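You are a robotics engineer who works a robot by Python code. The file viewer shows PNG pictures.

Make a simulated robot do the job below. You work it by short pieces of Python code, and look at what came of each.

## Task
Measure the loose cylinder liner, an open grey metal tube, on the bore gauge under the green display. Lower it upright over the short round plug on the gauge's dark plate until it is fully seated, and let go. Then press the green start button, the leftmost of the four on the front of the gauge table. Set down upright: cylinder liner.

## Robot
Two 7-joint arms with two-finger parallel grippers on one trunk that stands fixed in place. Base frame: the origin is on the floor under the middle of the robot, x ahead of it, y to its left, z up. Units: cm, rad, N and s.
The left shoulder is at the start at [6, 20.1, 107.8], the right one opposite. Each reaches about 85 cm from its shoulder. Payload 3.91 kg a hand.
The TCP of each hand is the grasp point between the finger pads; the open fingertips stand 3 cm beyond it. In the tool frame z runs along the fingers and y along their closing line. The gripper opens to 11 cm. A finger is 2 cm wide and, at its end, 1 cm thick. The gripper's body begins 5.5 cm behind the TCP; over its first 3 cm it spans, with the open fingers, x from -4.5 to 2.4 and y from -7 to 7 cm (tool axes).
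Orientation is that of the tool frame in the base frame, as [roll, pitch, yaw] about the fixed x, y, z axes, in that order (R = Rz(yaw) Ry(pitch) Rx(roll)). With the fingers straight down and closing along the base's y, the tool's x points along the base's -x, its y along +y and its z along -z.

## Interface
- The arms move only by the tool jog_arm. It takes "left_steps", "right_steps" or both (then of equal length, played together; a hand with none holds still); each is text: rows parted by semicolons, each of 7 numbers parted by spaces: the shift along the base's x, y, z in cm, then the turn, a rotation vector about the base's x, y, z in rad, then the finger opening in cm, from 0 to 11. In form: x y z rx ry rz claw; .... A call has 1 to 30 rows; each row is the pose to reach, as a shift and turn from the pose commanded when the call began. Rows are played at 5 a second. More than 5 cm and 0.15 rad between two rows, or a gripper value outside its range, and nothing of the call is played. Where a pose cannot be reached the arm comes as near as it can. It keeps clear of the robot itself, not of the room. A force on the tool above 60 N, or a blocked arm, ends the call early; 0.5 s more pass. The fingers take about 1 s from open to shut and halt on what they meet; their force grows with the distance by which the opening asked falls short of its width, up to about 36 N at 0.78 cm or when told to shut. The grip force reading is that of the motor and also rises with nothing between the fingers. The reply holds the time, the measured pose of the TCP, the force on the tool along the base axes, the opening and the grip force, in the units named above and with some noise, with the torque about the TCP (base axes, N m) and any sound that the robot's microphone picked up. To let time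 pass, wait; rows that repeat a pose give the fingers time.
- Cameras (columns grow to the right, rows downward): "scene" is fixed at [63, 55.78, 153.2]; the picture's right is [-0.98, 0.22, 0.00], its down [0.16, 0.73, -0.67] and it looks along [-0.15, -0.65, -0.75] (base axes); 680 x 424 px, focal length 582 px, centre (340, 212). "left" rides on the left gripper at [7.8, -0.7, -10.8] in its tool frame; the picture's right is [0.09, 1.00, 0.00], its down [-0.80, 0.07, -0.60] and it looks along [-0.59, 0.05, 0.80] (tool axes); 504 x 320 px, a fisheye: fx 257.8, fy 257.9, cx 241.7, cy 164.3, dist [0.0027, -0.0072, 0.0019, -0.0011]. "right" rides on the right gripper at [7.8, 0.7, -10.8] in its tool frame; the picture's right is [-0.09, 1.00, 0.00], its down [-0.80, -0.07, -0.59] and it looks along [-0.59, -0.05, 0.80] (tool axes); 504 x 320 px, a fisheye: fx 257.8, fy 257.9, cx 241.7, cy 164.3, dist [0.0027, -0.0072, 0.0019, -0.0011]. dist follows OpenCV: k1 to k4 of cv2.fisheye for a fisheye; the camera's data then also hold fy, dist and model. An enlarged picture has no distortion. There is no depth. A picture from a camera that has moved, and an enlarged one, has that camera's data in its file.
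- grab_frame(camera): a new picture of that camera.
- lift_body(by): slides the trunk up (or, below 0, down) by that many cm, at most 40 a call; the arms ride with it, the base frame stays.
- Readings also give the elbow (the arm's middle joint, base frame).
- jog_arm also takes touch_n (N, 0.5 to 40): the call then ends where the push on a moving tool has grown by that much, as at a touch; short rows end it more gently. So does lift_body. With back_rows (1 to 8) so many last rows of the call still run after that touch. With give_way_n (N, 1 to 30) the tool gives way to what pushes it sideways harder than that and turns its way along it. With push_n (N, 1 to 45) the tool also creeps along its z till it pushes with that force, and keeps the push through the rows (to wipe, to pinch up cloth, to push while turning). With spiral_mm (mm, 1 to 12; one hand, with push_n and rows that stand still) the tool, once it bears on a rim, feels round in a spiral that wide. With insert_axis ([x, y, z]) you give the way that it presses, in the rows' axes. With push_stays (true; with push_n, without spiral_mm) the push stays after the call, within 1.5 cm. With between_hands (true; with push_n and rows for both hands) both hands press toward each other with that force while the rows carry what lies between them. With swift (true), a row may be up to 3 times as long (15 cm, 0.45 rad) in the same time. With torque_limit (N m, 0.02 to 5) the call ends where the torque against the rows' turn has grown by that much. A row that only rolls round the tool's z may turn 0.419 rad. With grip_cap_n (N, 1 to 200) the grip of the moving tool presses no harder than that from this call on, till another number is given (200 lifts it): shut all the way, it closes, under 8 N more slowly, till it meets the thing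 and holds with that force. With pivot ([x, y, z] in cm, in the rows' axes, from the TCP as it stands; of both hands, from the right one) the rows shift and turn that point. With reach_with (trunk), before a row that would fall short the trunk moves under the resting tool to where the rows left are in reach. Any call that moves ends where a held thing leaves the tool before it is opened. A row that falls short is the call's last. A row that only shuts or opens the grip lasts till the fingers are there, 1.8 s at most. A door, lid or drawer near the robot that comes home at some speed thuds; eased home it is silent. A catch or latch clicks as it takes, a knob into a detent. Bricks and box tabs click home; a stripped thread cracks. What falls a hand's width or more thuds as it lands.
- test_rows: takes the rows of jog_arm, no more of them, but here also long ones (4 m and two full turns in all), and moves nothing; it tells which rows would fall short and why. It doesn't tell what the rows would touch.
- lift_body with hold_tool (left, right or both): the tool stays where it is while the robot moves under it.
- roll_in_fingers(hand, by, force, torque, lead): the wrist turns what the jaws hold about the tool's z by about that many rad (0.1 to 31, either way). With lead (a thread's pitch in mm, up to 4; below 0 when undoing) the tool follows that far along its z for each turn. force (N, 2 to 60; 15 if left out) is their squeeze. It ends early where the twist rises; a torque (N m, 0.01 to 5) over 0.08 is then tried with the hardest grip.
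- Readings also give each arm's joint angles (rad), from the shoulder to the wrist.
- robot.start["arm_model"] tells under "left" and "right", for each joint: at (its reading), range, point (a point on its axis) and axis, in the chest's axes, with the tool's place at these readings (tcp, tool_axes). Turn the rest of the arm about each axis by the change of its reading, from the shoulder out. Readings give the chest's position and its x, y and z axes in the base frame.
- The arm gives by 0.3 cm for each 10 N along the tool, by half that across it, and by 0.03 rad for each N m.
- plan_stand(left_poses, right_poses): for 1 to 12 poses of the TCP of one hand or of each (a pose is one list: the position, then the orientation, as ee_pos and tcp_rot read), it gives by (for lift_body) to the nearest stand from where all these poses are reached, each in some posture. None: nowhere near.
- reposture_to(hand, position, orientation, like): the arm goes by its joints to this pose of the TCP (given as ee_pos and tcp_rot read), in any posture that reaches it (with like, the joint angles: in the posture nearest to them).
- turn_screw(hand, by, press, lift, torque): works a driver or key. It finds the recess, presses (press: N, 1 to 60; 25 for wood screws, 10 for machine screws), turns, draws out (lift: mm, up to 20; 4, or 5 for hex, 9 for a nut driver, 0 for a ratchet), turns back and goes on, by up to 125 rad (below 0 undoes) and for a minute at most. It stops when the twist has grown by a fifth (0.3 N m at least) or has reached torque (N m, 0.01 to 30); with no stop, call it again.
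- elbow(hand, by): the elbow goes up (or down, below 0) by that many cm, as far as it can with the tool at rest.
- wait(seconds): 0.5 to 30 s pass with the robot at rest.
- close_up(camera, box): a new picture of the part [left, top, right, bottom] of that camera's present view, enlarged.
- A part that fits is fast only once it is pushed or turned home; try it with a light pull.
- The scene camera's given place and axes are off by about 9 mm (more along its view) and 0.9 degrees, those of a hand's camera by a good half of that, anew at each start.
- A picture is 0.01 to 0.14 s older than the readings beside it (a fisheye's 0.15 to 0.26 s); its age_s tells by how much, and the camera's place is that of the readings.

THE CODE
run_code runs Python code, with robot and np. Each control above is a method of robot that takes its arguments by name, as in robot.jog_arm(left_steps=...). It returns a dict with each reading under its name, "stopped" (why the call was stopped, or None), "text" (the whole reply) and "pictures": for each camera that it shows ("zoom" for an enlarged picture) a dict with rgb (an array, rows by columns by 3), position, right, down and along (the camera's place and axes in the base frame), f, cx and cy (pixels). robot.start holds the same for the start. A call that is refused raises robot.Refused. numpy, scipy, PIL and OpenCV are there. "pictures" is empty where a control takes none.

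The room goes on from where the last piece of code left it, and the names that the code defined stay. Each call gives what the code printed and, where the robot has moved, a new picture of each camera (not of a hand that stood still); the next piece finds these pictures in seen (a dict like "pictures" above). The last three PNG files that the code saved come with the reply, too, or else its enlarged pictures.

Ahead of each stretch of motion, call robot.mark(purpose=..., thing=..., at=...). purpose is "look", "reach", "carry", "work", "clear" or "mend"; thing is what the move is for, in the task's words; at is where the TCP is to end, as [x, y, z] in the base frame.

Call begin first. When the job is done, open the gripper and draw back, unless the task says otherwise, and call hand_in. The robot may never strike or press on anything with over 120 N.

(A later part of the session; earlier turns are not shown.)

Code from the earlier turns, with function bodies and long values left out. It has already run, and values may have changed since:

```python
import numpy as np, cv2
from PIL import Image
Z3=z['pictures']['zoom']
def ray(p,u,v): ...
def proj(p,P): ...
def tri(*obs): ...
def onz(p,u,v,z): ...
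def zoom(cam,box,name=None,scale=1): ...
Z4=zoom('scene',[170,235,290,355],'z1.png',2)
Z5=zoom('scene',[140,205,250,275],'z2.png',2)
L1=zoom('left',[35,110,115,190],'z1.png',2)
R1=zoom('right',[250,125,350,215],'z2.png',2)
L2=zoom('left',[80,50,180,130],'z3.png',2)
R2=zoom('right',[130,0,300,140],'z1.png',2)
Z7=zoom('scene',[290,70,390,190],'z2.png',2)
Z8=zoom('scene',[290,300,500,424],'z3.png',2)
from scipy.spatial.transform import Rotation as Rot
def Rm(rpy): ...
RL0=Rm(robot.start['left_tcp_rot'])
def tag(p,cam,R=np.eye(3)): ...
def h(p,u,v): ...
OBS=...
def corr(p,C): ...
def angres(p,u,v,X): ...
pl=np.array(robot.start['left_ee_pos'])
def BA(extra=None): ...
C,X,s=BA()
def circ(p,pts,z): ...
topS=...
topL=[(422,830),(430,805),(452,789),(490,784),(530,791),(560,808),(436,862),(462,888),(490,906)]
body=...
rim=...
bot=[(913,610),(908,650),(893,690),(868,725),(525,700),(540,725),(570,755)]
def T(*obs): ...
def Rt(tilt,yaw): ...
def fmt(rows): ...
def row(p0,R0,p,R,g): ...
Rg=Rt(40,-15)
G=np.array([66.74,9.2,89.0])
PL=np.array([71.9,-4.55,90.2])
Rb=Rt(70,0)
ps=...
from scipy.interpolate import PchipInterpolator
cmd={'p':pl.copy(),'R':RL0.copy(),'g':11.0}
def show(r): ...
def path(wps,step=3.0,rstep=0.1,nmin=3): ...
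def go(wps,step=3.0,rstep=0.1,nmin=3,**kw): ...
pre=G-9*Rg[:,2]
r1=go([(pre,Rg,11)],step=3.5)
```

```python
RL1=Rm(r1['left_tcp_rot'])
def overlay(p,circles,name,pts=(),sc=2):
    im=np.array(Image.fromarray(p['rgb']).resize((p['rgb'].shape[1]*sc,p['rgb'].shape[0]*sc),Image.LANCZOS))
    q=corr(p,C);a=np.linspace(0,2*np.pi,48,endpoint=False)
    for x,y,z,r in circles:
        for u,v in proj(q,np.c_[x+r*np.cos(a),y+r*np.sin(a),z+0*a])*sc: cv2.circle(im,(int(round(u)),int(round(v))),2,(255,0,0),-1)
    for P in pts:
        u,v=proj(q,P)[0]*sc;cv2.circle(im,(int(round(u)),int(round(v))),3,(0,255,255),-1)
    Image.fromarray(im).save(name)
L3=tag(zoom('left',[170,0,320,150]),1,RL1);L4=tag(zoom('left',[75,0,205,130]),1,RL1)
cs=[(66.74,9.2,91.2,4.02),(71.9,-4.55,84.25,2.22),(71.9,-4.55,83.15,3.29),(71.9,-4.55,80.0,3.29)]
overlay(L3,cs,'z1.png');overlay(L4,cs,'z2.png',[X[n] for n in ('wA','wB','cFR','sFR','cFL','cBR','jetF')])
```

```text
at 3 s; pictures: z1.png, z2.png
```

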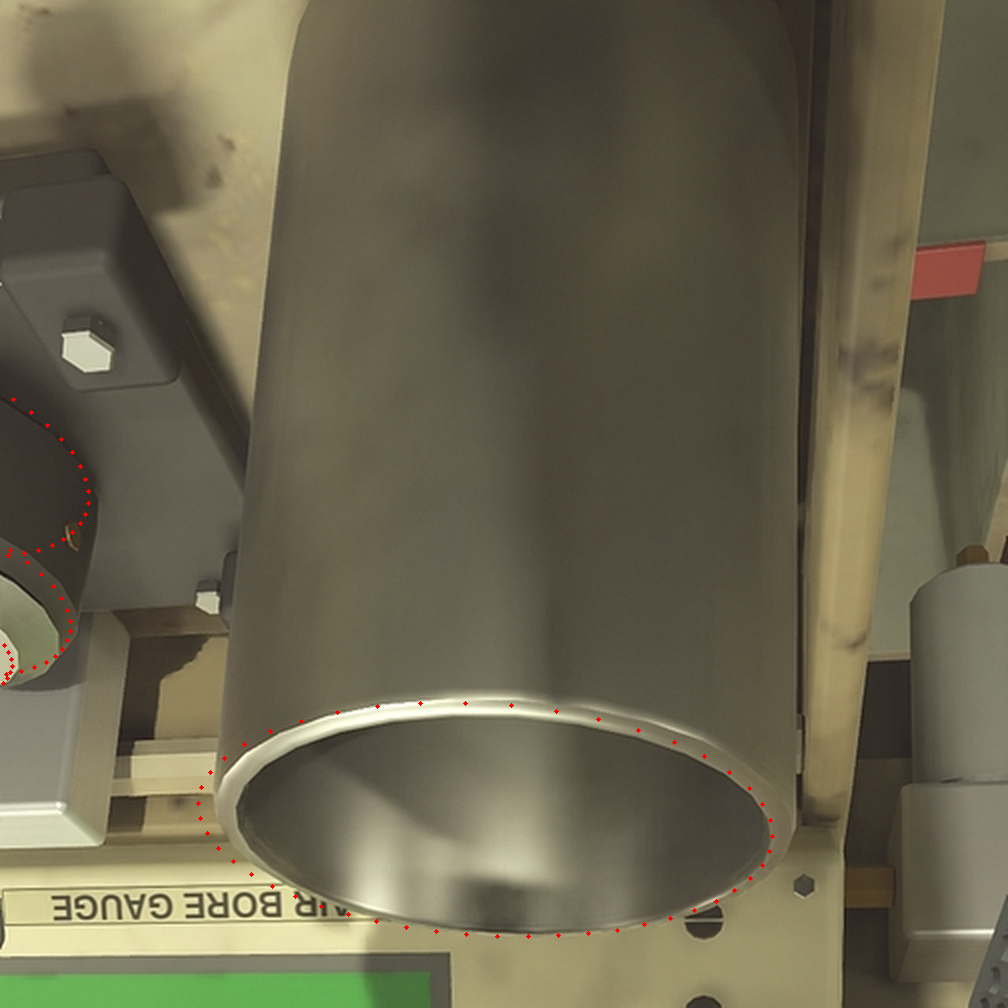

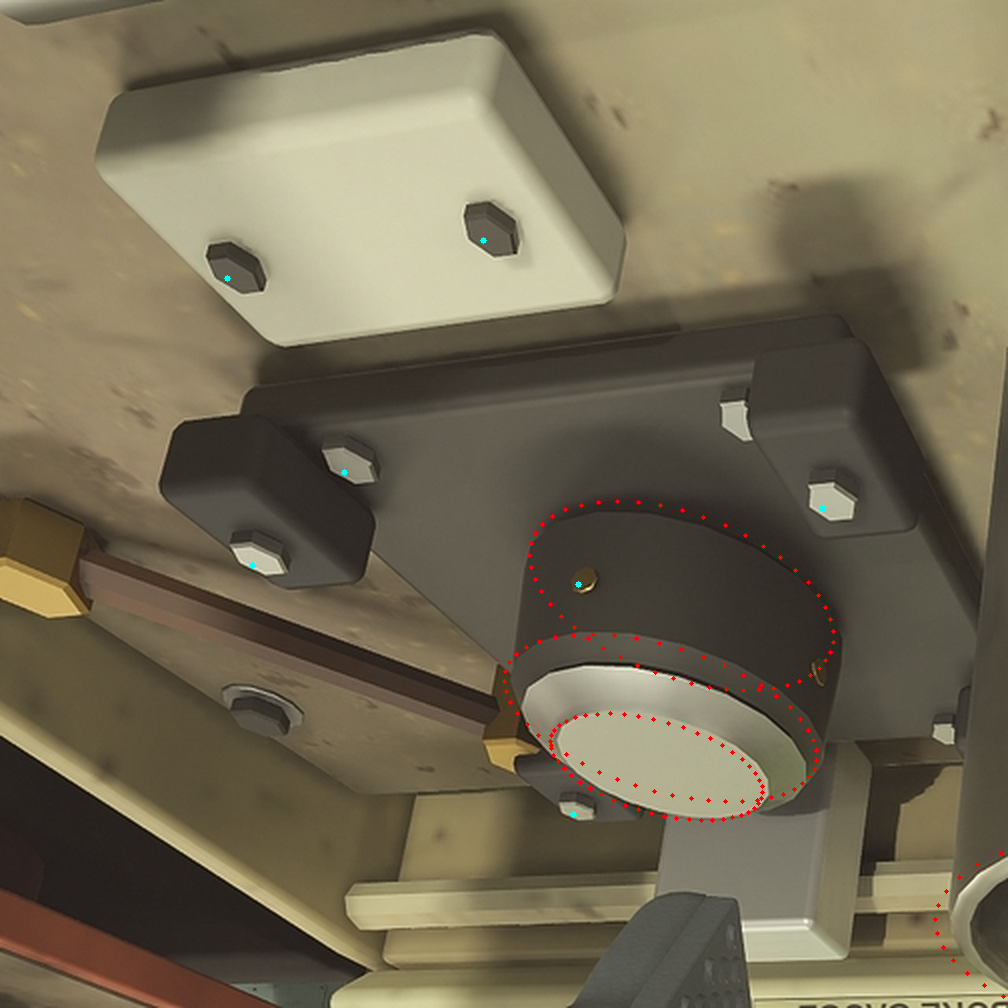

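```python
for n,(u,v) in {'wA':(232,273),'wB':(489,236),'cFR':(255,559),'sFR':(348,466),'cFL':(831,503),'cBR':(575,811),'jetF':(584,579)}.items(): OBS[n].append(h(L4,u,v))
C,X,s=BA();print(C,s.cost)
for n in X: print(n,X[n])
rimL=[(215,805),(225,775),(265,738),(330,712),(400,700),(470,697),(560,705),(640,722),(720,755),(775,795),(791,835),(775,868),(720,903),(640,927),(540,937),(440,931),(350,910),(280,882),(232,845)]
for z in (91,91.3,91.6): print(circ(Z4,rim,z),circ(L3,rimL,z))
topL4=[(556,742),(568,720),(600,711),(650,714),(700,729),(745,755),(769,790),(755,812),(715,820),(660,813),(610,794),(572,768)]
for z in (84,84.2,84.4): print(circ(Z5,topS,z),circ(L4,topL4,z))
inner=[(237,810),(260,765),(330,731),(420,716),(520,717),(620,735),(710,770),(771,835),(740,880),(640,921),(540,931),(440,926),(330,897),(262,858)]
print(circ(L3,inner,91.3))
```

```text
[[-0.251  0.376 -0.031 -0.001  0.011 -0.007]
 [-0.206 -0.236  0.055 -0.005 -0.004 -0.002]
 [-0.305  0.12   0.185  0.001  0.002 -0.   ]] 7.300158841452426
wA [62.487 -6.89  80.688]
wB [62.482 -2.064 80.69 ]
cFR [ 66.971 -10.668  82.239]
sFR [66.789 -8.763 80.415]
cFL [66.913  1.767 82.24 ]
cBR [ 76.924 -10.616  82.24 ]
jetF [68.512 -4.424 82.044]
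boltFR [ 60.416 -20.717  79.318]
boltFL [60.269 11.927 79.322]
boltBR [ 75.968 -20.765  79.32 ]
brass [ 68.999 -19.693  80.174]
green [53.256 11.484 66.691]
yel [53.241  1.452 66.473]
footL [44.115 -6.359  2.162]
footR [ 44.111 -19.284   1.913]
footC [42.163 -4.395  0.999]
p1 [ 45.058 -22.173  87.987]
p2 [ 45.036 -18.231  88.054]
postC [46.147 -7.531 88.496]
[66.786  9.105 91.     4.021  0.02 ] [67.295  9.257 91.     4.145  0.042]
[66.767  9.332 91.3    4.001  0.02 ] [66.604  9.395 91.3    3.993  0.04 ]
[66.747  9.559 91.6    3.982  0.02 ] [65.912  9.533 91.6    3.842  0.039]
[71.965 -4.662 84.     2.233  0.041] [72.382 -4.709 84.     2.278  0.029]
[71.938 -4.486 84.2    2.226  0.04 ] [72.067 -4.475 84.2    2.248  0.029]
[71.912 -4.31  84.4    2.22   0.04 ] [71.751 -4.242 84.4    2.218  0.028]
[66.678  9.378 91.3    3.696  0.033]
at 3 s; pictures: none, as the robot has not moved
```

```python
G=np.array([66.78,9.38,89.1])
robot.mark(purpose='reach',thing='cylinder liner',at=list(G))
r2=go([(G,Rg,11)],step=1.7)
if not r2['stopped'] and np.linalg.norm(np.array(r2['left_ee_pos'])-G)<0.35 and np.linalg.norm(r2['left_ft_force'])<4:
    r3=robot.jog_arm(left_steps='0 0 0 0 0 0 6.5');cmd['g']=6.5;show(r3)
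```

```text
stopped None
time 4.9
left_ee_pos [66.66, 9.17, 89.03]
left_tcp_rot [-3.138, 0.702, 2.884]
left_ft_force [0.6, 0.1, -0.2]
left_torque [0.01, 0.03, 0.02]
left_gripper_width 10.97
left_grasp_force 0.0
left_joint angles [-0.281, 1.0, -0.243, 1.464, -0.688, 0.056, 0.51]
left_elbow [33.24, 19.15, 127.44]
stopped None
time 6.7
left_ee_pos [66.68, 8.91, 89.04]
left_tcp_rot [-3.139, 0.699, 2.881]
left_ft_force [-1.4, 0.4, 0.6]
left_torque [0.16, -0.1, 0.04]
left_gripper_width 7.98
left_grasp_force 36.3
left_joint angles [-0.286, 1.0, -0.244, 1.464, -0.686, 0.059, 0.511]
left_elbow [33.32, 19.06, 127.7]
at 7 s; pictures: scene, left
```

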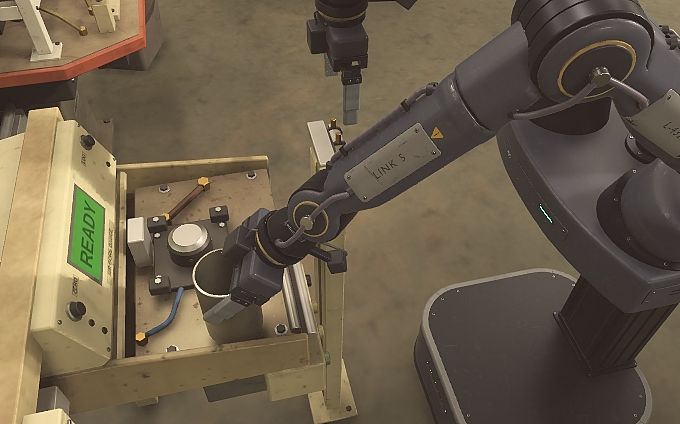

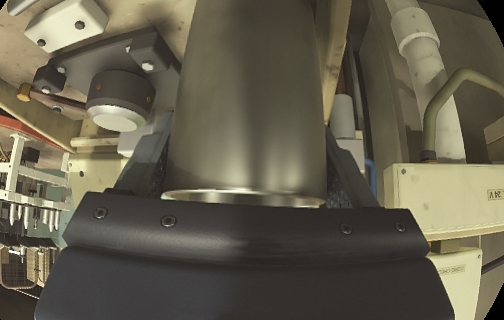

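```python
RL3=Rm(r3['left_tcp_rot'])
print(r3['text'])
Z9=tag(zoom('scene',[170,235,290,355]),0);L5=tag(zoom('left',[130,0,360,230]),1,RL3);L6=tag(zoom('left',[25,0,185,150]),1,RL3)
cs=[(66.73,9.35,91.27,4.0),(66.73,9.35,78.8,4.0),(71.95,-4.42,84.27,2.22),(71.95,-4.42,83.15,3.29)]
overlay(Z9,cs,'z1.png',[np.array(r3['left_ee_pos'])+RL3@[a,b,3] for a in(-1,1) for b in (4,5,-4)]);overlay(L5,cs,'z2.png');overlay(L6,cs,'z3.png',[X[n] for n in ('wA','wB','cFR','sFR','cFL','cBR','jetF')])
```

```text
time: 6.7
left_ee_pos: [66.68, 8.91, 89.04]
left_tcp_rot: [-3.139, 0.699, 2.881]
left_ft_force: [-1.4, 0.4, 0.6]
left_mean force: [0.09, 1.29, -0.05]
left_torque: [0.16, -0.1, 0.04]
left_gripper_width: 7.98
left_grasp_force: 36.3
left_joint angles: [-0.286, 1.0, -0.244, 1.464, -0.686, 0.059, 0.511]
left_elbow: [33.32, 19.06, 127.7]
right_ee_pos: [46.14, -12.33, 102.96]
right_tcp_rot: [3.14, -0.001, -3.141]
right_ft_force: [0.1, 0.4, -0.6]
right_mean force: [-0.17, -0.03, -0.01]
right_torque: [0.0, 0.01, 0.01]
right_gripper_width: 11.02
right_grasp_force: 0.1
right_joint angles: [-0.548, 0.511, -0.325, 1.672, -0.206, 1.08, 0.361]
right_elbow: [20.11, -22.08, 138.37]
left joints allow a turn about the tool's z of: [4.014, -4.363]
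trunk travel left (down, up): [-52.2, 6.8]
chest position: [0.26, 0.0, 107.71]
chest axes: [[1.0, 0.0, -0.0026], [0.0, 1.0, 0.0], [0.0026, 0.0, 1.0]]
at 7 s; pictures: z1.png, z2.png, z3.png
```

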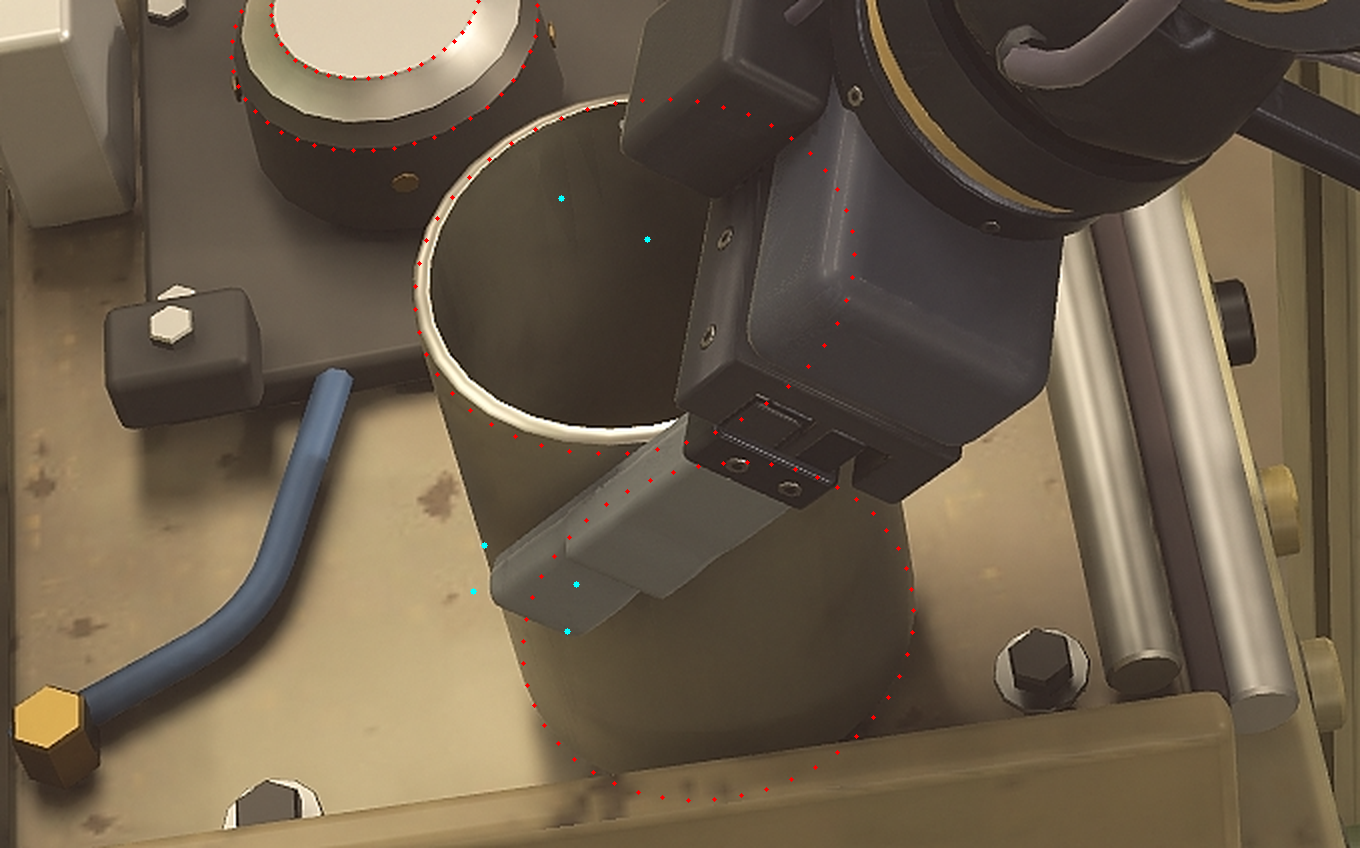

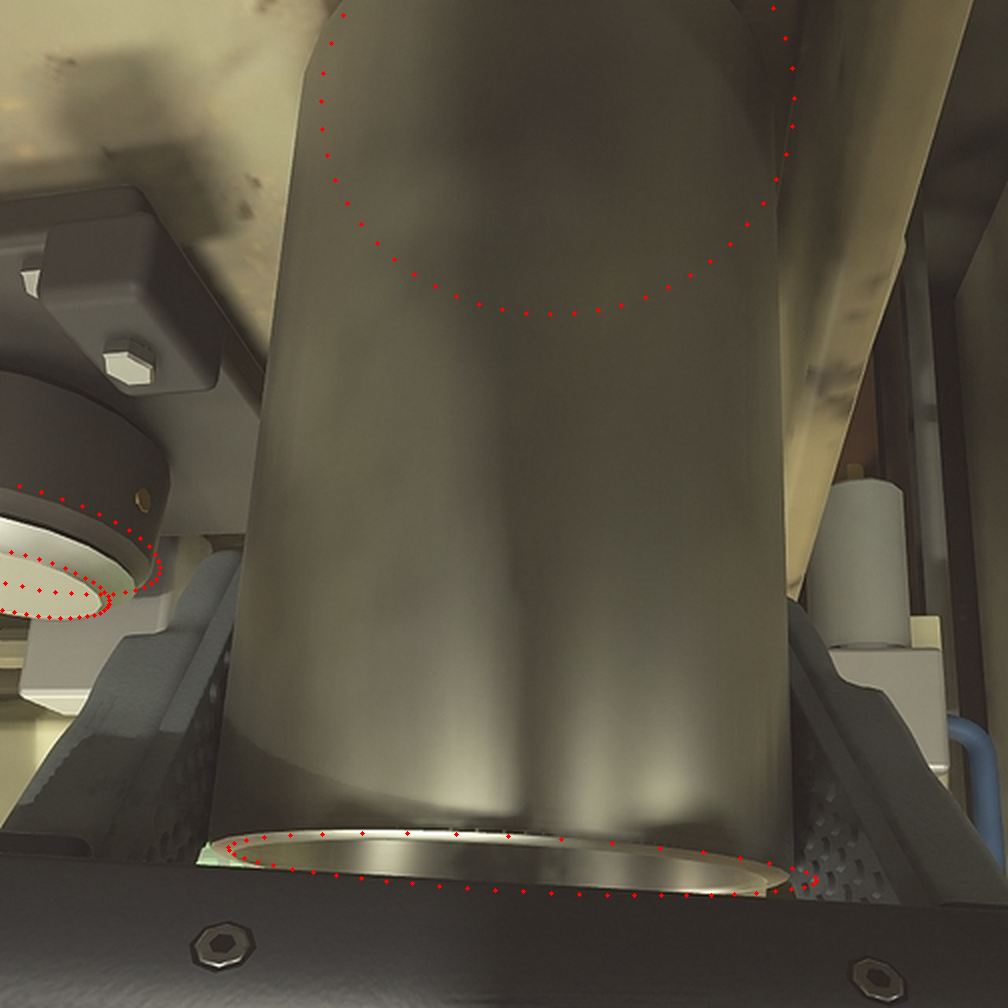

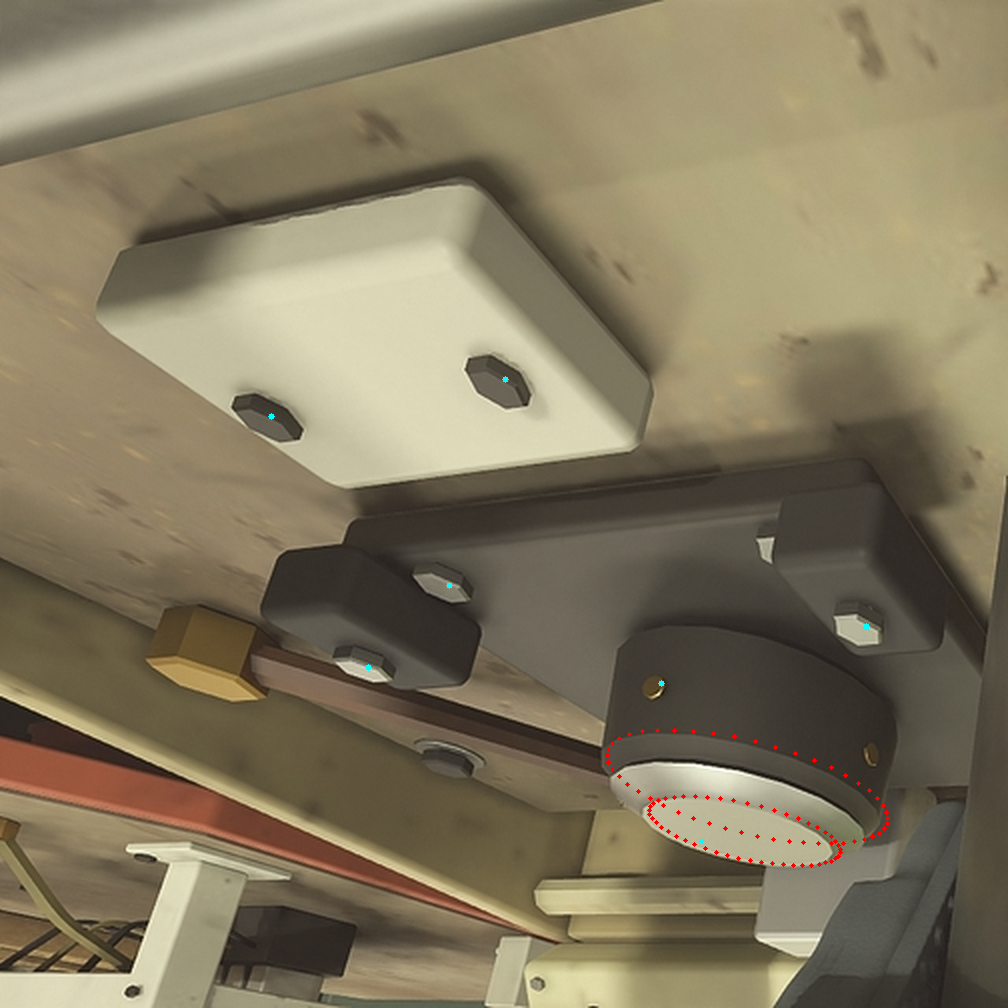

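```python
H=np.array([72.0,-4.42,95.8])
robot.mark(purpose='carry',thing='cylinder liner',at=list(H))
r4=go([(G+[0.0,-0.1,3.5],Rg,6.5),(G+[0.7,-2.0,6.6],Rg,6.5),(G+[2.8,-7.5,7.7],Rg,6.5),(H,Rg,6.5)],step=2.0)
```

```text
stopped None
time 10.6
left_ee_pos [71.79, -4.41, 95.63]
left_tcp_rot [-3.136, 0.698, 2.882]
left_ft_force [0.1, -0.3, -9.0]
left_torque [0.0, -0.02, 0.0]
left_gripper_width 7.98
left_grasp_force 35.5
left_joint angles [-0.415, 1.155, -0.072, 1.0, -0.654, 0.48, 0.534]
left_elbow [34.25, 13.16, 124.8]
at 11 s; pictures: scene, left
```

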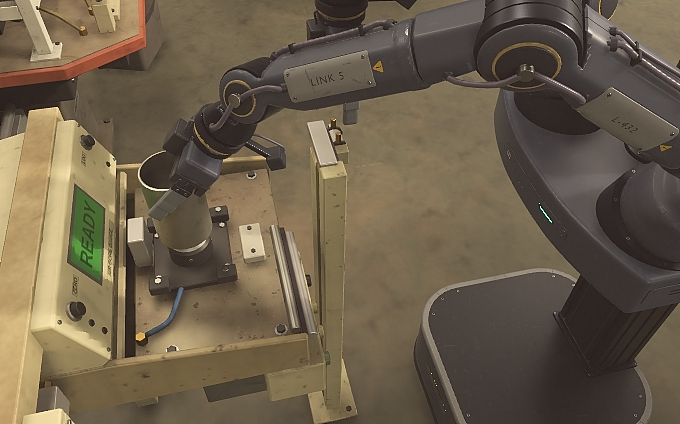

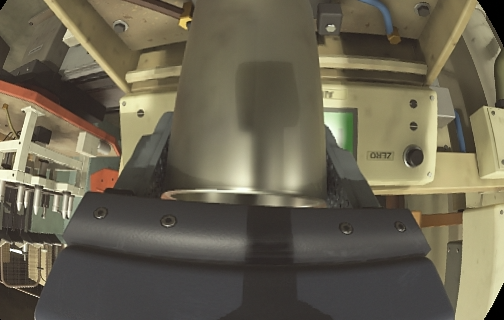

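```python
RL4=Rm(r4['left_tcp_rot'])
Z10=tag(zoom('scene',[120,140,250,280]),0);L7=tag(zoom('left',[130,0,360,230]),1,RL4)
cs=[(71.95,-4.42,91.27+6.59,4.0),(71.95,-4.42,78.8+6.59,4.0)]
overlay(Z10,cs,'z1.png');overlay(L7,cs,'z2.png',[X[n] for n in ('cBR','boltBR')])
```

```text
at 11 s; pictures: z1.png, z2.png
```

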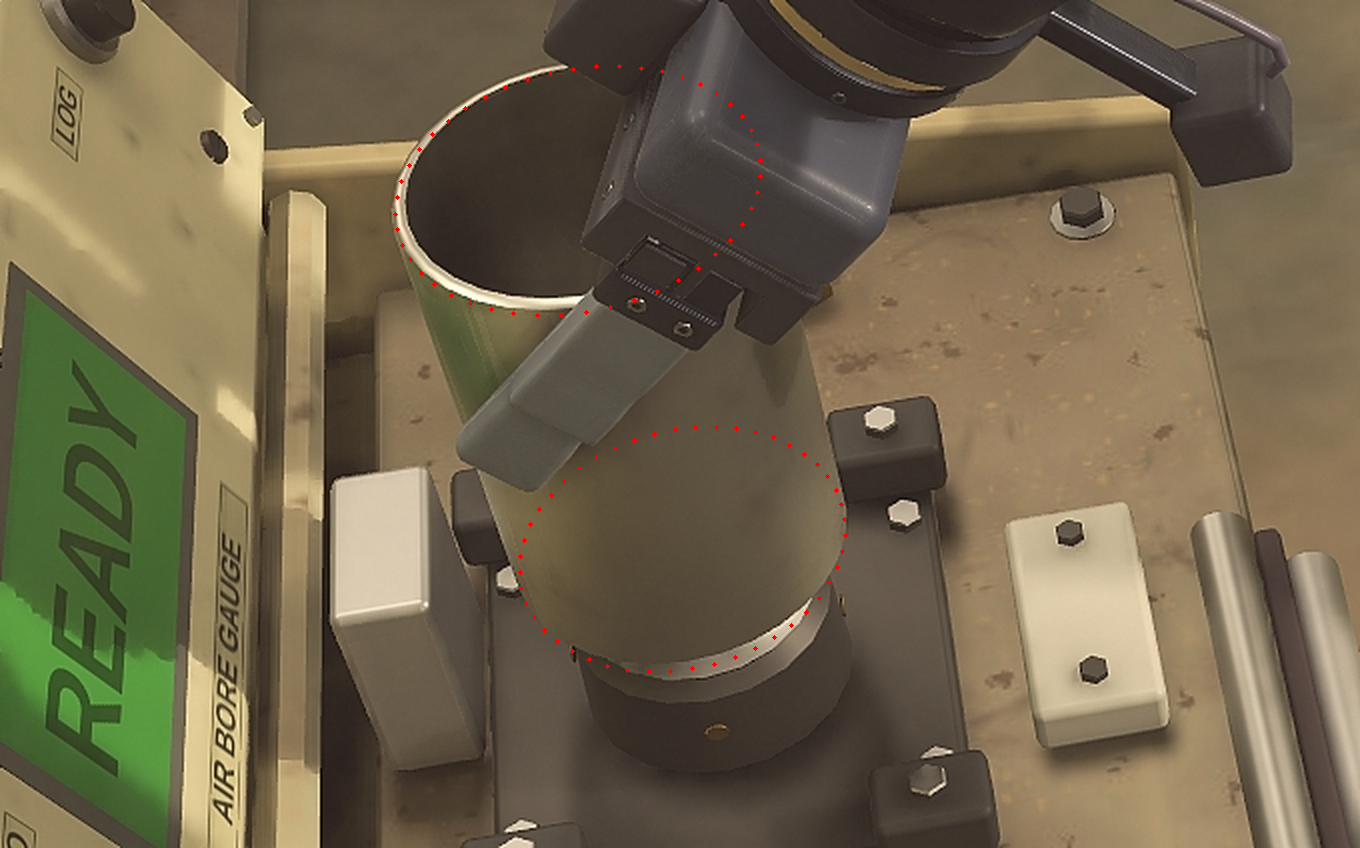

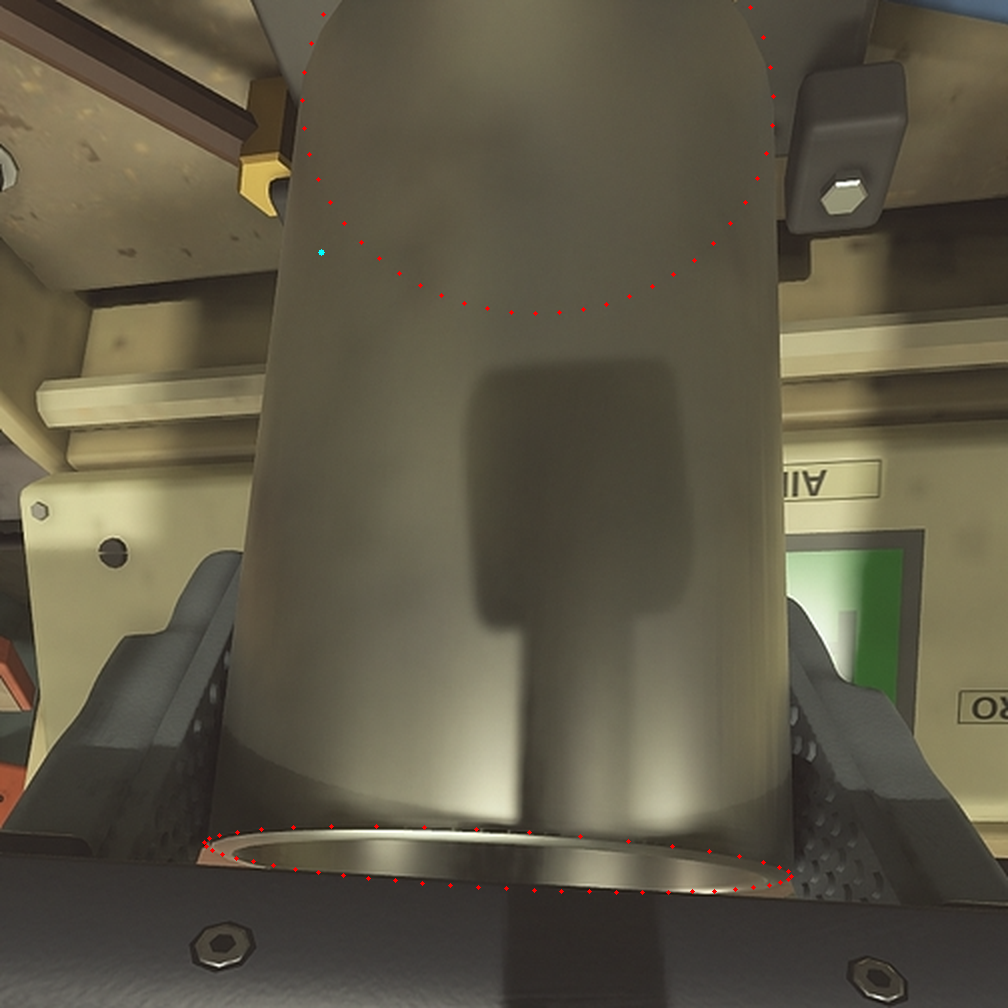

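```python
D=np.array([72.0,-4.38,89.95])
robot.mark(purpose='carry',thing='cylinder liner',at=[72.0,-4.38,90.2])
r5=go([(D,Rg,6.5)],step=0.42,touch_n=9)
print(r5['text'])
```

```text
stopped None
time 14.6
left_ee_pos [71.88, -4.53, 90.27]
left_tcp_rot [-3.141, 0.7, 2.884]
left_ft_force [1.0, 1.0, -5.3]
left_torque [-0.08, -0.05, 0.05]
left_gripper_width 7.98
left_grasp_force 36.0
left_joint angles [-0.414, 1.248, -0.134, 1.009, -0.668, 0.37, 0.592]
left_elbow [35.48, 11.66, 122.2]
time: 14.6
left_ee_pos: [71.88, -4.53, 90.27]
left_tcp_rot: [-3.141, 0.7, 2.884]
left_ft_force: [1.0, 1.0, -5.3]
left_torque: [-0.08, -0.05, 0.05]
left_gripper_width: 7.98
left_grasp_force: 36.0
left_joint angles: [-0.414, 1.248, -0.134, 1.009, -0.668, 0.37, 0.592]
left_elbow: [35.48, 11.66, 122.2]
right_ee_pos: [46.14, -12.46, 103.01]
right_tcp_rot: [3.14, -0.001, -3.141]
right_ft_force: [0.1, 0.3, 0.3]
right_torque: [0.0, 0.01, 0.03]
right_gripper_width: 11.02
right_grasp_force: 0.0
right_joint angles: [-0.55, 0.51, -0.325, 1.674, -0.206, 1.08, 0.363]
right_elbow: [20.24, -22.26, 138.38]
left joints allow a turn about the tool's z of: [3.84, -3.491]
trunk travel left (down, up): [-52.2, 6.8]
chest position: [0.29, -0.02, 107.72]
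chest axes: [[1.0, 0.0, -0.0029], [0.0, 1.0, 0.0005], [0.0029, -0.0005, 1.0]]
at 15 s; pictures: scene, left
```

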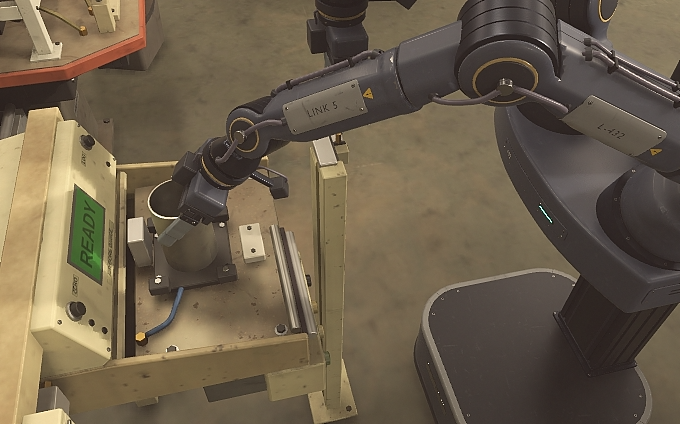

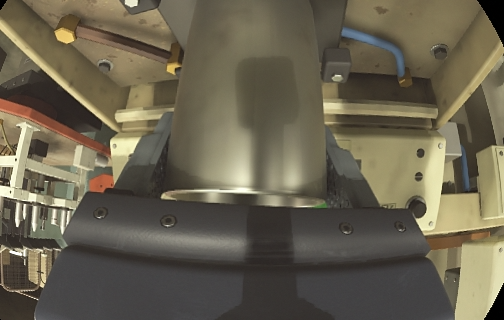

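```python
r6=go([(D+[0,0,-0.3],Rg,6.5)],step=0.2,nmin=2,touch_n=10)
Z11=tag(zoom('scene',[130,170,250,295]),0)
cs=[(71.95,-4.42,92.5,4.0),(71.95,-4.42,80.05,4.0)]
overlay(Z11,cs,'z1.png')
```

```text
stopped stopped in row 2 (left hand): the force on the tool changed by as much as was asked; the commanded pose now lies on the row's line, as far along as the tool got
time 15.8
left_ee_pos [71.86, -4.48, 90.23]
left_tcp_rot [-3.14, 0.7, 2.884]
left_ft_force [0.5, 0.7, -5.8]
left_torque [0.02, -0.15, 0.02]
left_gripper_width 7.98
left_grasp_force 35.9
left_joint angles [-0.415, 1.244, -0.136, 1.014, -0.667, 0.368, 0.593]
left_elbow [35.48, 11.66, 122.2]
at 16 s; pictures: scene, z1.png
```

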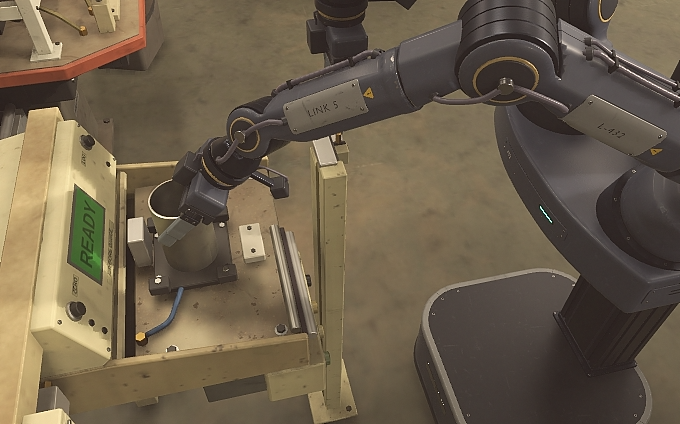

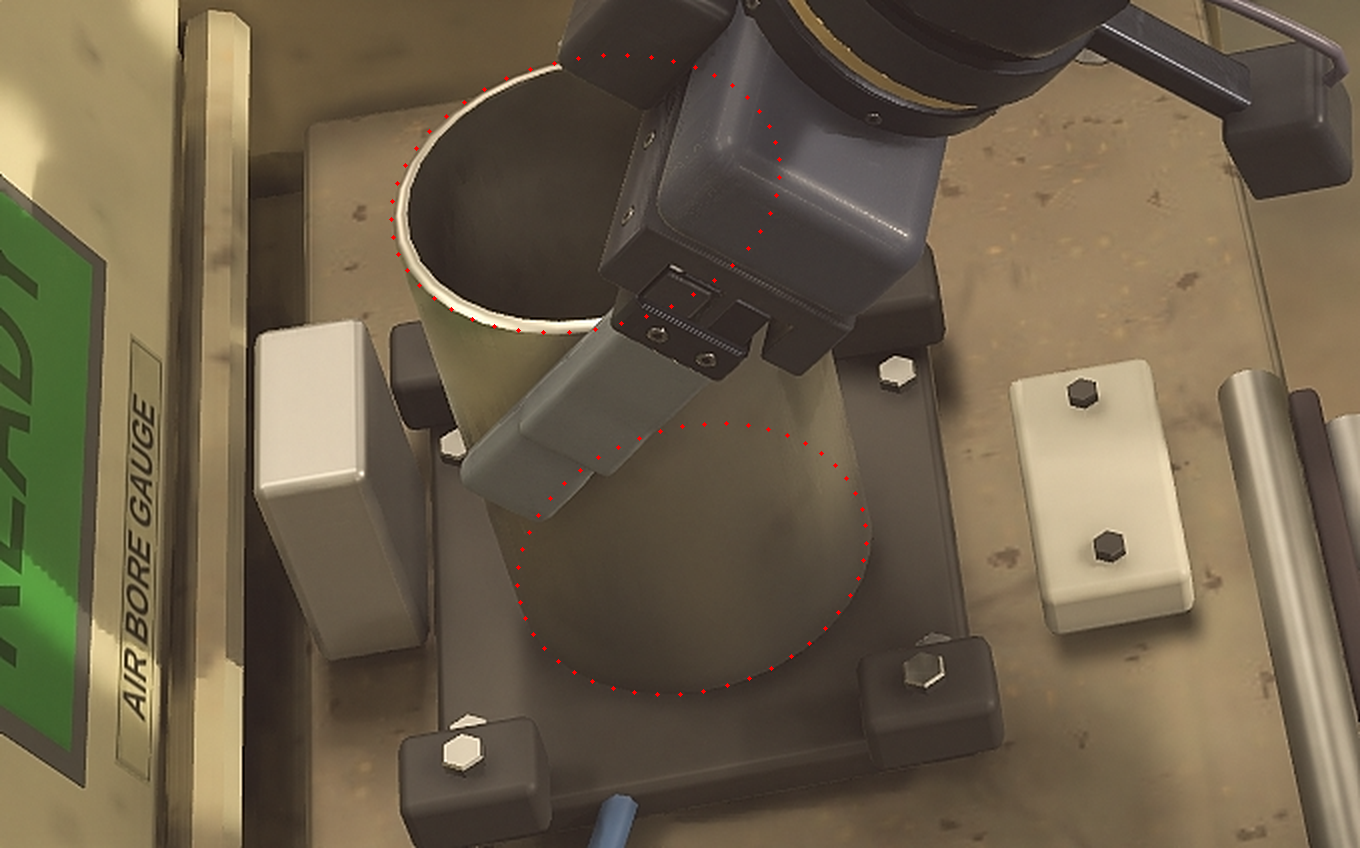

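```python
cmd['p']=np.array([72.0,-4.38,90.05]);cmd['R']=Rg
B=np.array([66.6,-2.3,97.0])
robot.mark(purpose='clear',thing='cylinder liner',at=list(B))
r7=robot.jog_arm(left_steps='0 0 0 0 0 0 11');cmd['g']=11;show(r7)
if r7['left_gripper_width']>10.7:
    r8=go([([69.3,-3.6,94.0],Rg,11),(B,Rg,11)],step=2.2)
    PB=np.array([46.5,11.5,66.8])
    wb=[([60,5,96.5],Rt(43,-11),9),([51.5,10.5,89],Rt(53,-5),3),([46.5,11.5,77.5],Rt(64,-1),0),(PB,Rb,0)]
    rows=path(wb,step=3.5);print(len(rows),np.linalg.norm(np.diff(rows[:,:3],axis=0),axis=1).max())
    print(robot.test_rows(left_steps=fmt(rows))['text'])
    Z12=tag(zoom('scene',[130,170,250,295]),0);overlay(Z12,cs,'z1.png')
```

```text
stopped None
time 16.8
left_ee_pos [71.88, -4.51, 90.26]
left_tcp_rot [-3.14, 0.7, 2.884]
left_ft_force [0.0, 0.2, 1.4]
left_torque [0.01, 0.0, 0.02]
left_gripper_width 10.98
left_grasp_force 0.1
left_joint angles [-0.414, 1.248, -0.134, 1.009, -0.665, 0.372, 0.59]
left_elbow [35.48, 11.66, 122.2]
stopped None
time 18.4
left_ee_pos [66.45, -2.5, 97.2]
left_tcp_rot [3.141, 0.697, 2.883]
left_ft_force [-0.7, -0.4, -0.3]
left_torque [-0.01, 0.0, 0.01]
left_gripper_width 10.98
left_grasp_force 0.1
left_joint angles [-0.508, 0.984, -0.195, 1.314, -0.67, 0.347, 0.644]
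left_elbow [30.67, 13.66, 129.92]
17 3.6892264346186368
every row is in reach
at 18 s; pictures: scene, left, z1.png
```

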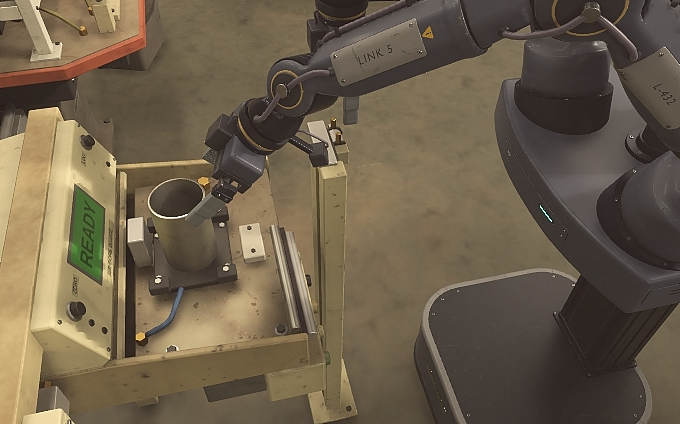

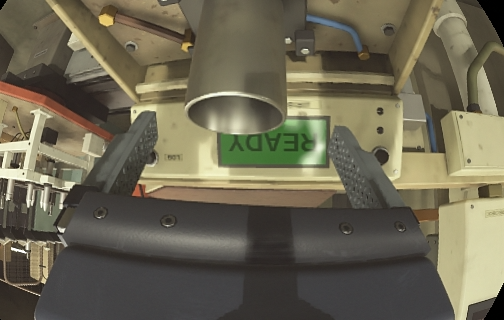

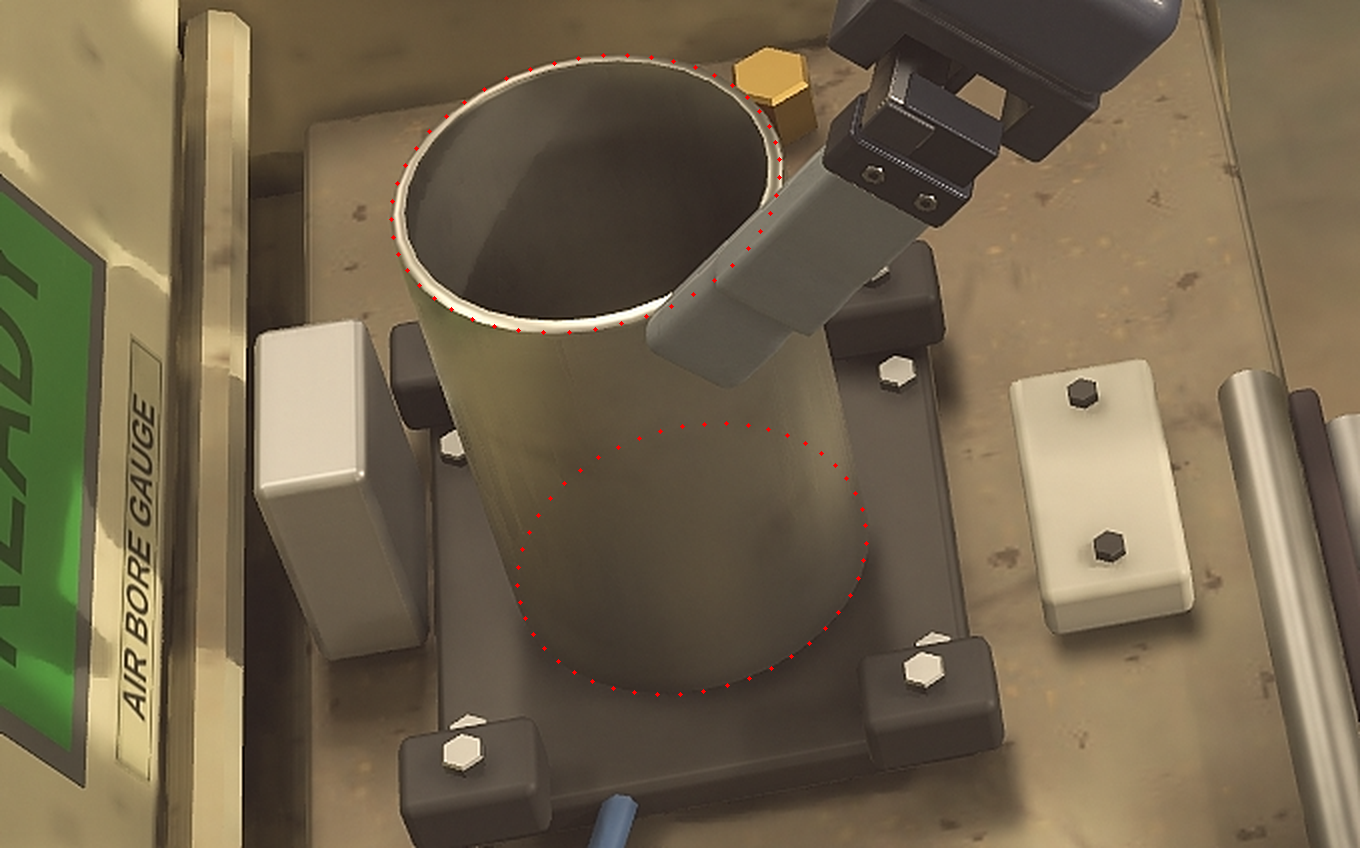

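```python
PB=np.array([47.3,11.55,66.8])
wb=[([60,5,96.5],Rt(43,-11),9),([51.5,10.5,89],Rt(53,-5),3),([47.3,11.55,78],Rt(64,-1),0),(PB,Rb,0)]
robot.mark(purpose='reach',thing='green start button',at=list(PB))
r9=go(wb,step=3.2)
print(r9['text'])
RL9=Rm(r9['left_tcp_rot'])
L8=tag(zoom('left',[140,60,340,230]),1,RL9);Z13=tag(zoom('scene',[280,310,400,424]),0)
tp=[np.array(r9['left_ee_pos'])+RL9@[a,0,3] for a in(-1,1)]
overlay(L8,[],'z1.png',[X['green'],X['yel']]+tp);overlay(Z13,[],'z2.png',[X['green'],X['yel']]+tp)
```

```text
stopped None
time 22.6
left_ee_pos [47.17, 11.39, 66.87]
left_tcp_rot [-3.138, 1.224, -3.139]
left_ft_force [0.4, -0.4, -0.2]
left_torque [0.0, 0.0, 0.0]
left_gripper_width 0.0
left_grasp_force 28.1
left_joint angles [-0.648, 1.97, -0.546, 1.77, 0.595, -1.358, 0.459]
left_elbow [30.96, -2.01, 101.79]
time: 22.6
left_ee_pos: [47.17, 11.39, 66.87]
left_tcp_rot: [-3.138, 1.224, -3.139]
left_ft_force: [0.4, -0.4, -0.2]
left_torque: [0.0, 0.0, 0.0]
left_gripper_width: 0.0
left_grasp_force: 28.1
left_joint angles: [-0.648, 1.97, -0.546, 1.77, 0.595, -1.358, 0.459]
left_elbow: [30.96, -2.01, 101.79]
right_ee_pos: [46.14, -12.45, 103.02]
right_tcp_rot: [3.14, -0.001, -3.141]
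right_ft_force: [0.4, 0.7, 0.0]
right_torque: [0.03, -0.01, -0.03]
right_gripper_width: 11.02
right_grasp_force: 0.0
right_joint angles: [-0.546, 0.515, -0.325, 1.672, -0.206, 1.079, 0.361]
right_elbow: [20.11, -22.05, 138.55]
left joints allow a turn about the tool's z of: [3.491, -4.363]
trunk travel left (down, up): [-52.2, 6.8]
chest position: [0.2, -0.01, 107.92]
chest axes: [[1.0, 0.0, -0.002], [0.0, 1.0, 0.0004], [0.002, -0.0004, 1.0]]
at 23 s; pictures: scene, left, z1.png, z2.png
```

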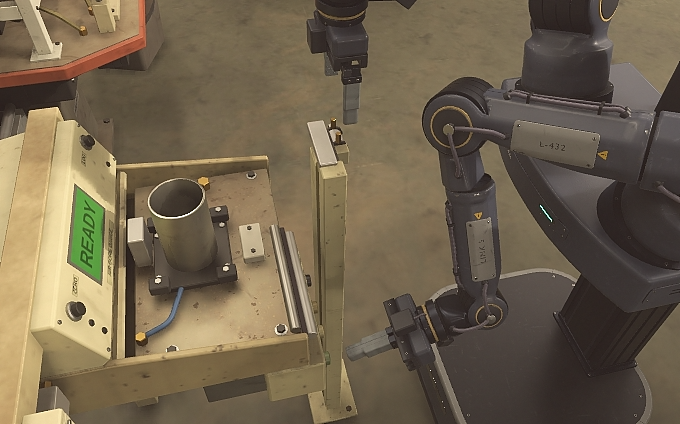

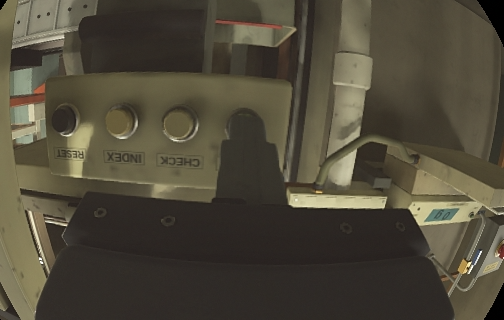

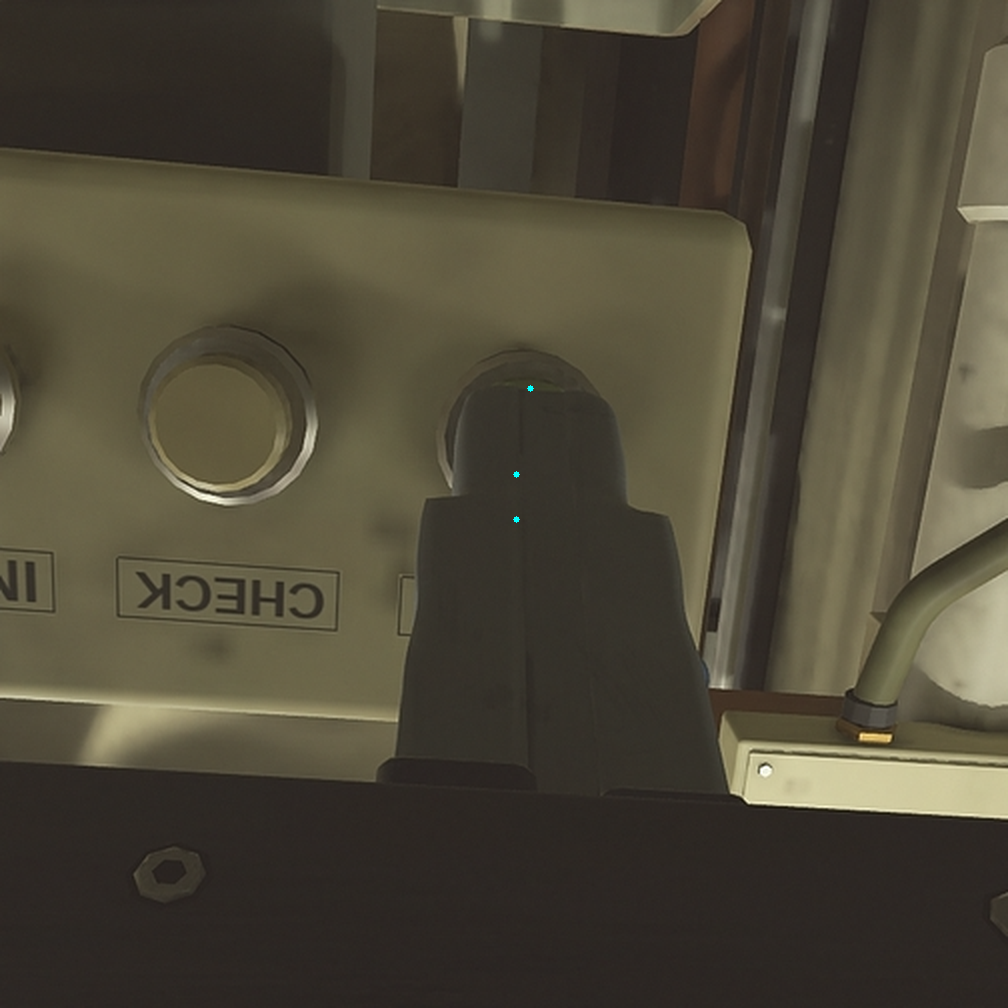

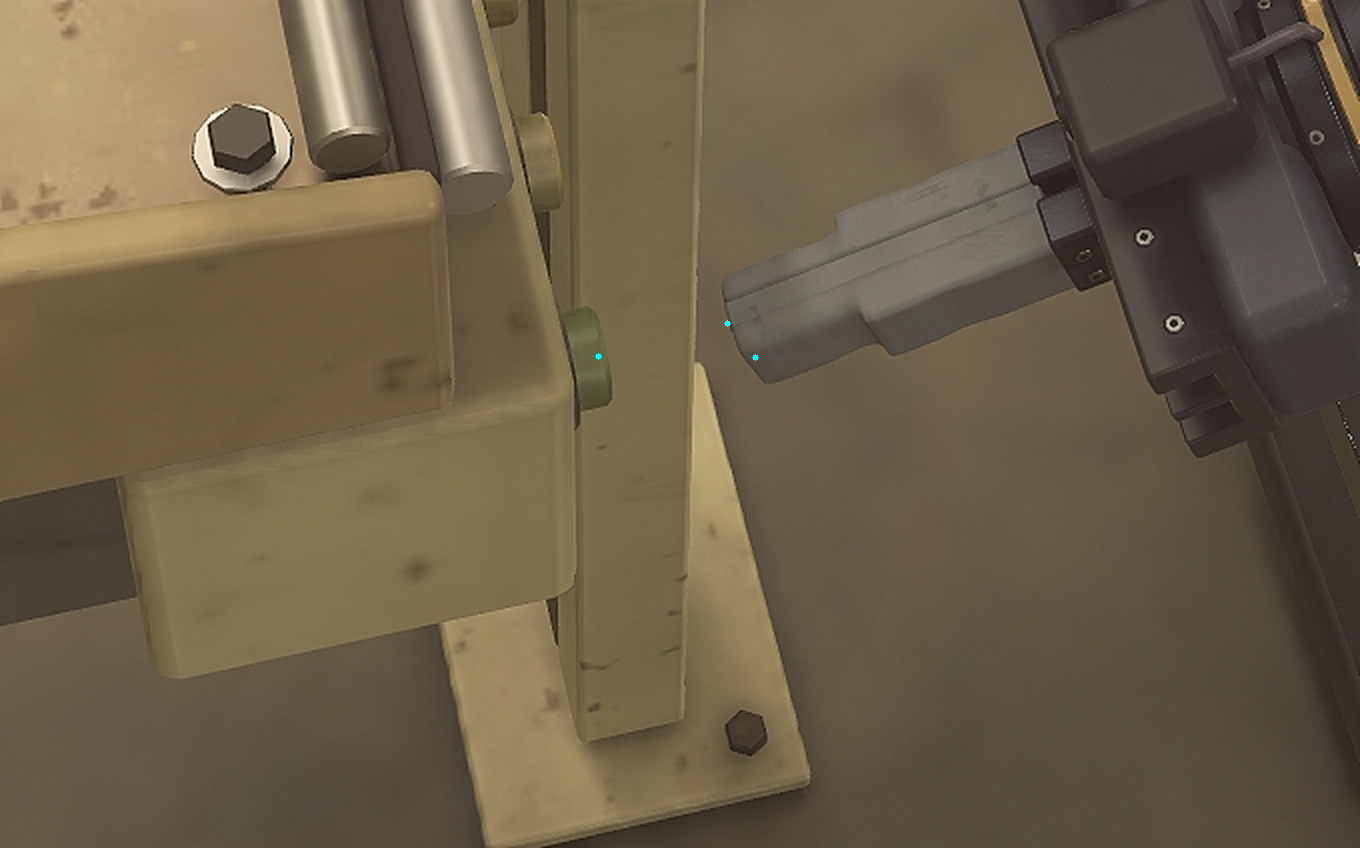

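```python
o,d=ray(corr(L8,C),215/2,427/2);print('check button',o+d*(53.25-o[0])/d[0])
E=np.array([51.1,11.6,66.6])
robot.mark(purpose='work',thing='green start button',at=[50.6,11.6,66.6])
xs=[0.5,1.0,1.5,2.0,2.4,2.7,2.9,3.1,3.25,3.4,3.55,3.7,3.85]
rows=[[x,0.05*min(1,x/2),-0.2*min(1,x/2),0,0,0,0] for x in xs]
r10=robot.jog_arm(left_steps=fmt(rows),touch_n=12)
print(r10['text'])
zoom('scene',[280,310,400,424],'z1.png',2);zoom('scene',[30,160,230,300],'z2.png',1);
```

```text
check button [53.25   6.619 66.306]
time: 25.4
left_ee_pos: [50.43, 11.51, 66.79]
left_tcp_rot: [-3.138, 1.219, -3.139]
left_ft_force: [-9.9, 0.1, 2.3]
left_torque: [-0.03, -0.04, -0.03]
left_gripper_width: 0.0
left_grasp_force: 28.3
left_joint angles: [-0.513, 1.885, -0.522, 1.696, 0.483, -1.33, 0.332]
left_elbow: [34.28, 1.77, 103.35]
right_ee_pos: [46.11, -12.45, 103.04]
right_tcp_rot: [3.14, -0.001, -3.141]
right_ft_force: [0.7, -0.1, 0.4]
right_torque: [-0.01, -0.01, 0.01]
right_gripper_width: 11.02
right_grasp_force: 0.1
right_joint angles: [-0.546, 0.515, -0.325, 1.669, -0.206, 1.079, 0.36]
right_elbow: [20.11, -22.05, 138.55]
left joints allow a turn about the tool's z of: [3.491, -4.363]
trunk travel left (down, up): [-52.2, 6.8]
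chest position: [0.13, -0.08, 107.83]
chest axes: [[1.0, 0.0001, -0.0013], [-0.0001, 1.0, 0.0005], [0.0013, -0.0005, 1.0]]
heard: click
at 25 s; pictures: scene, left, z1.png, z2.png
```

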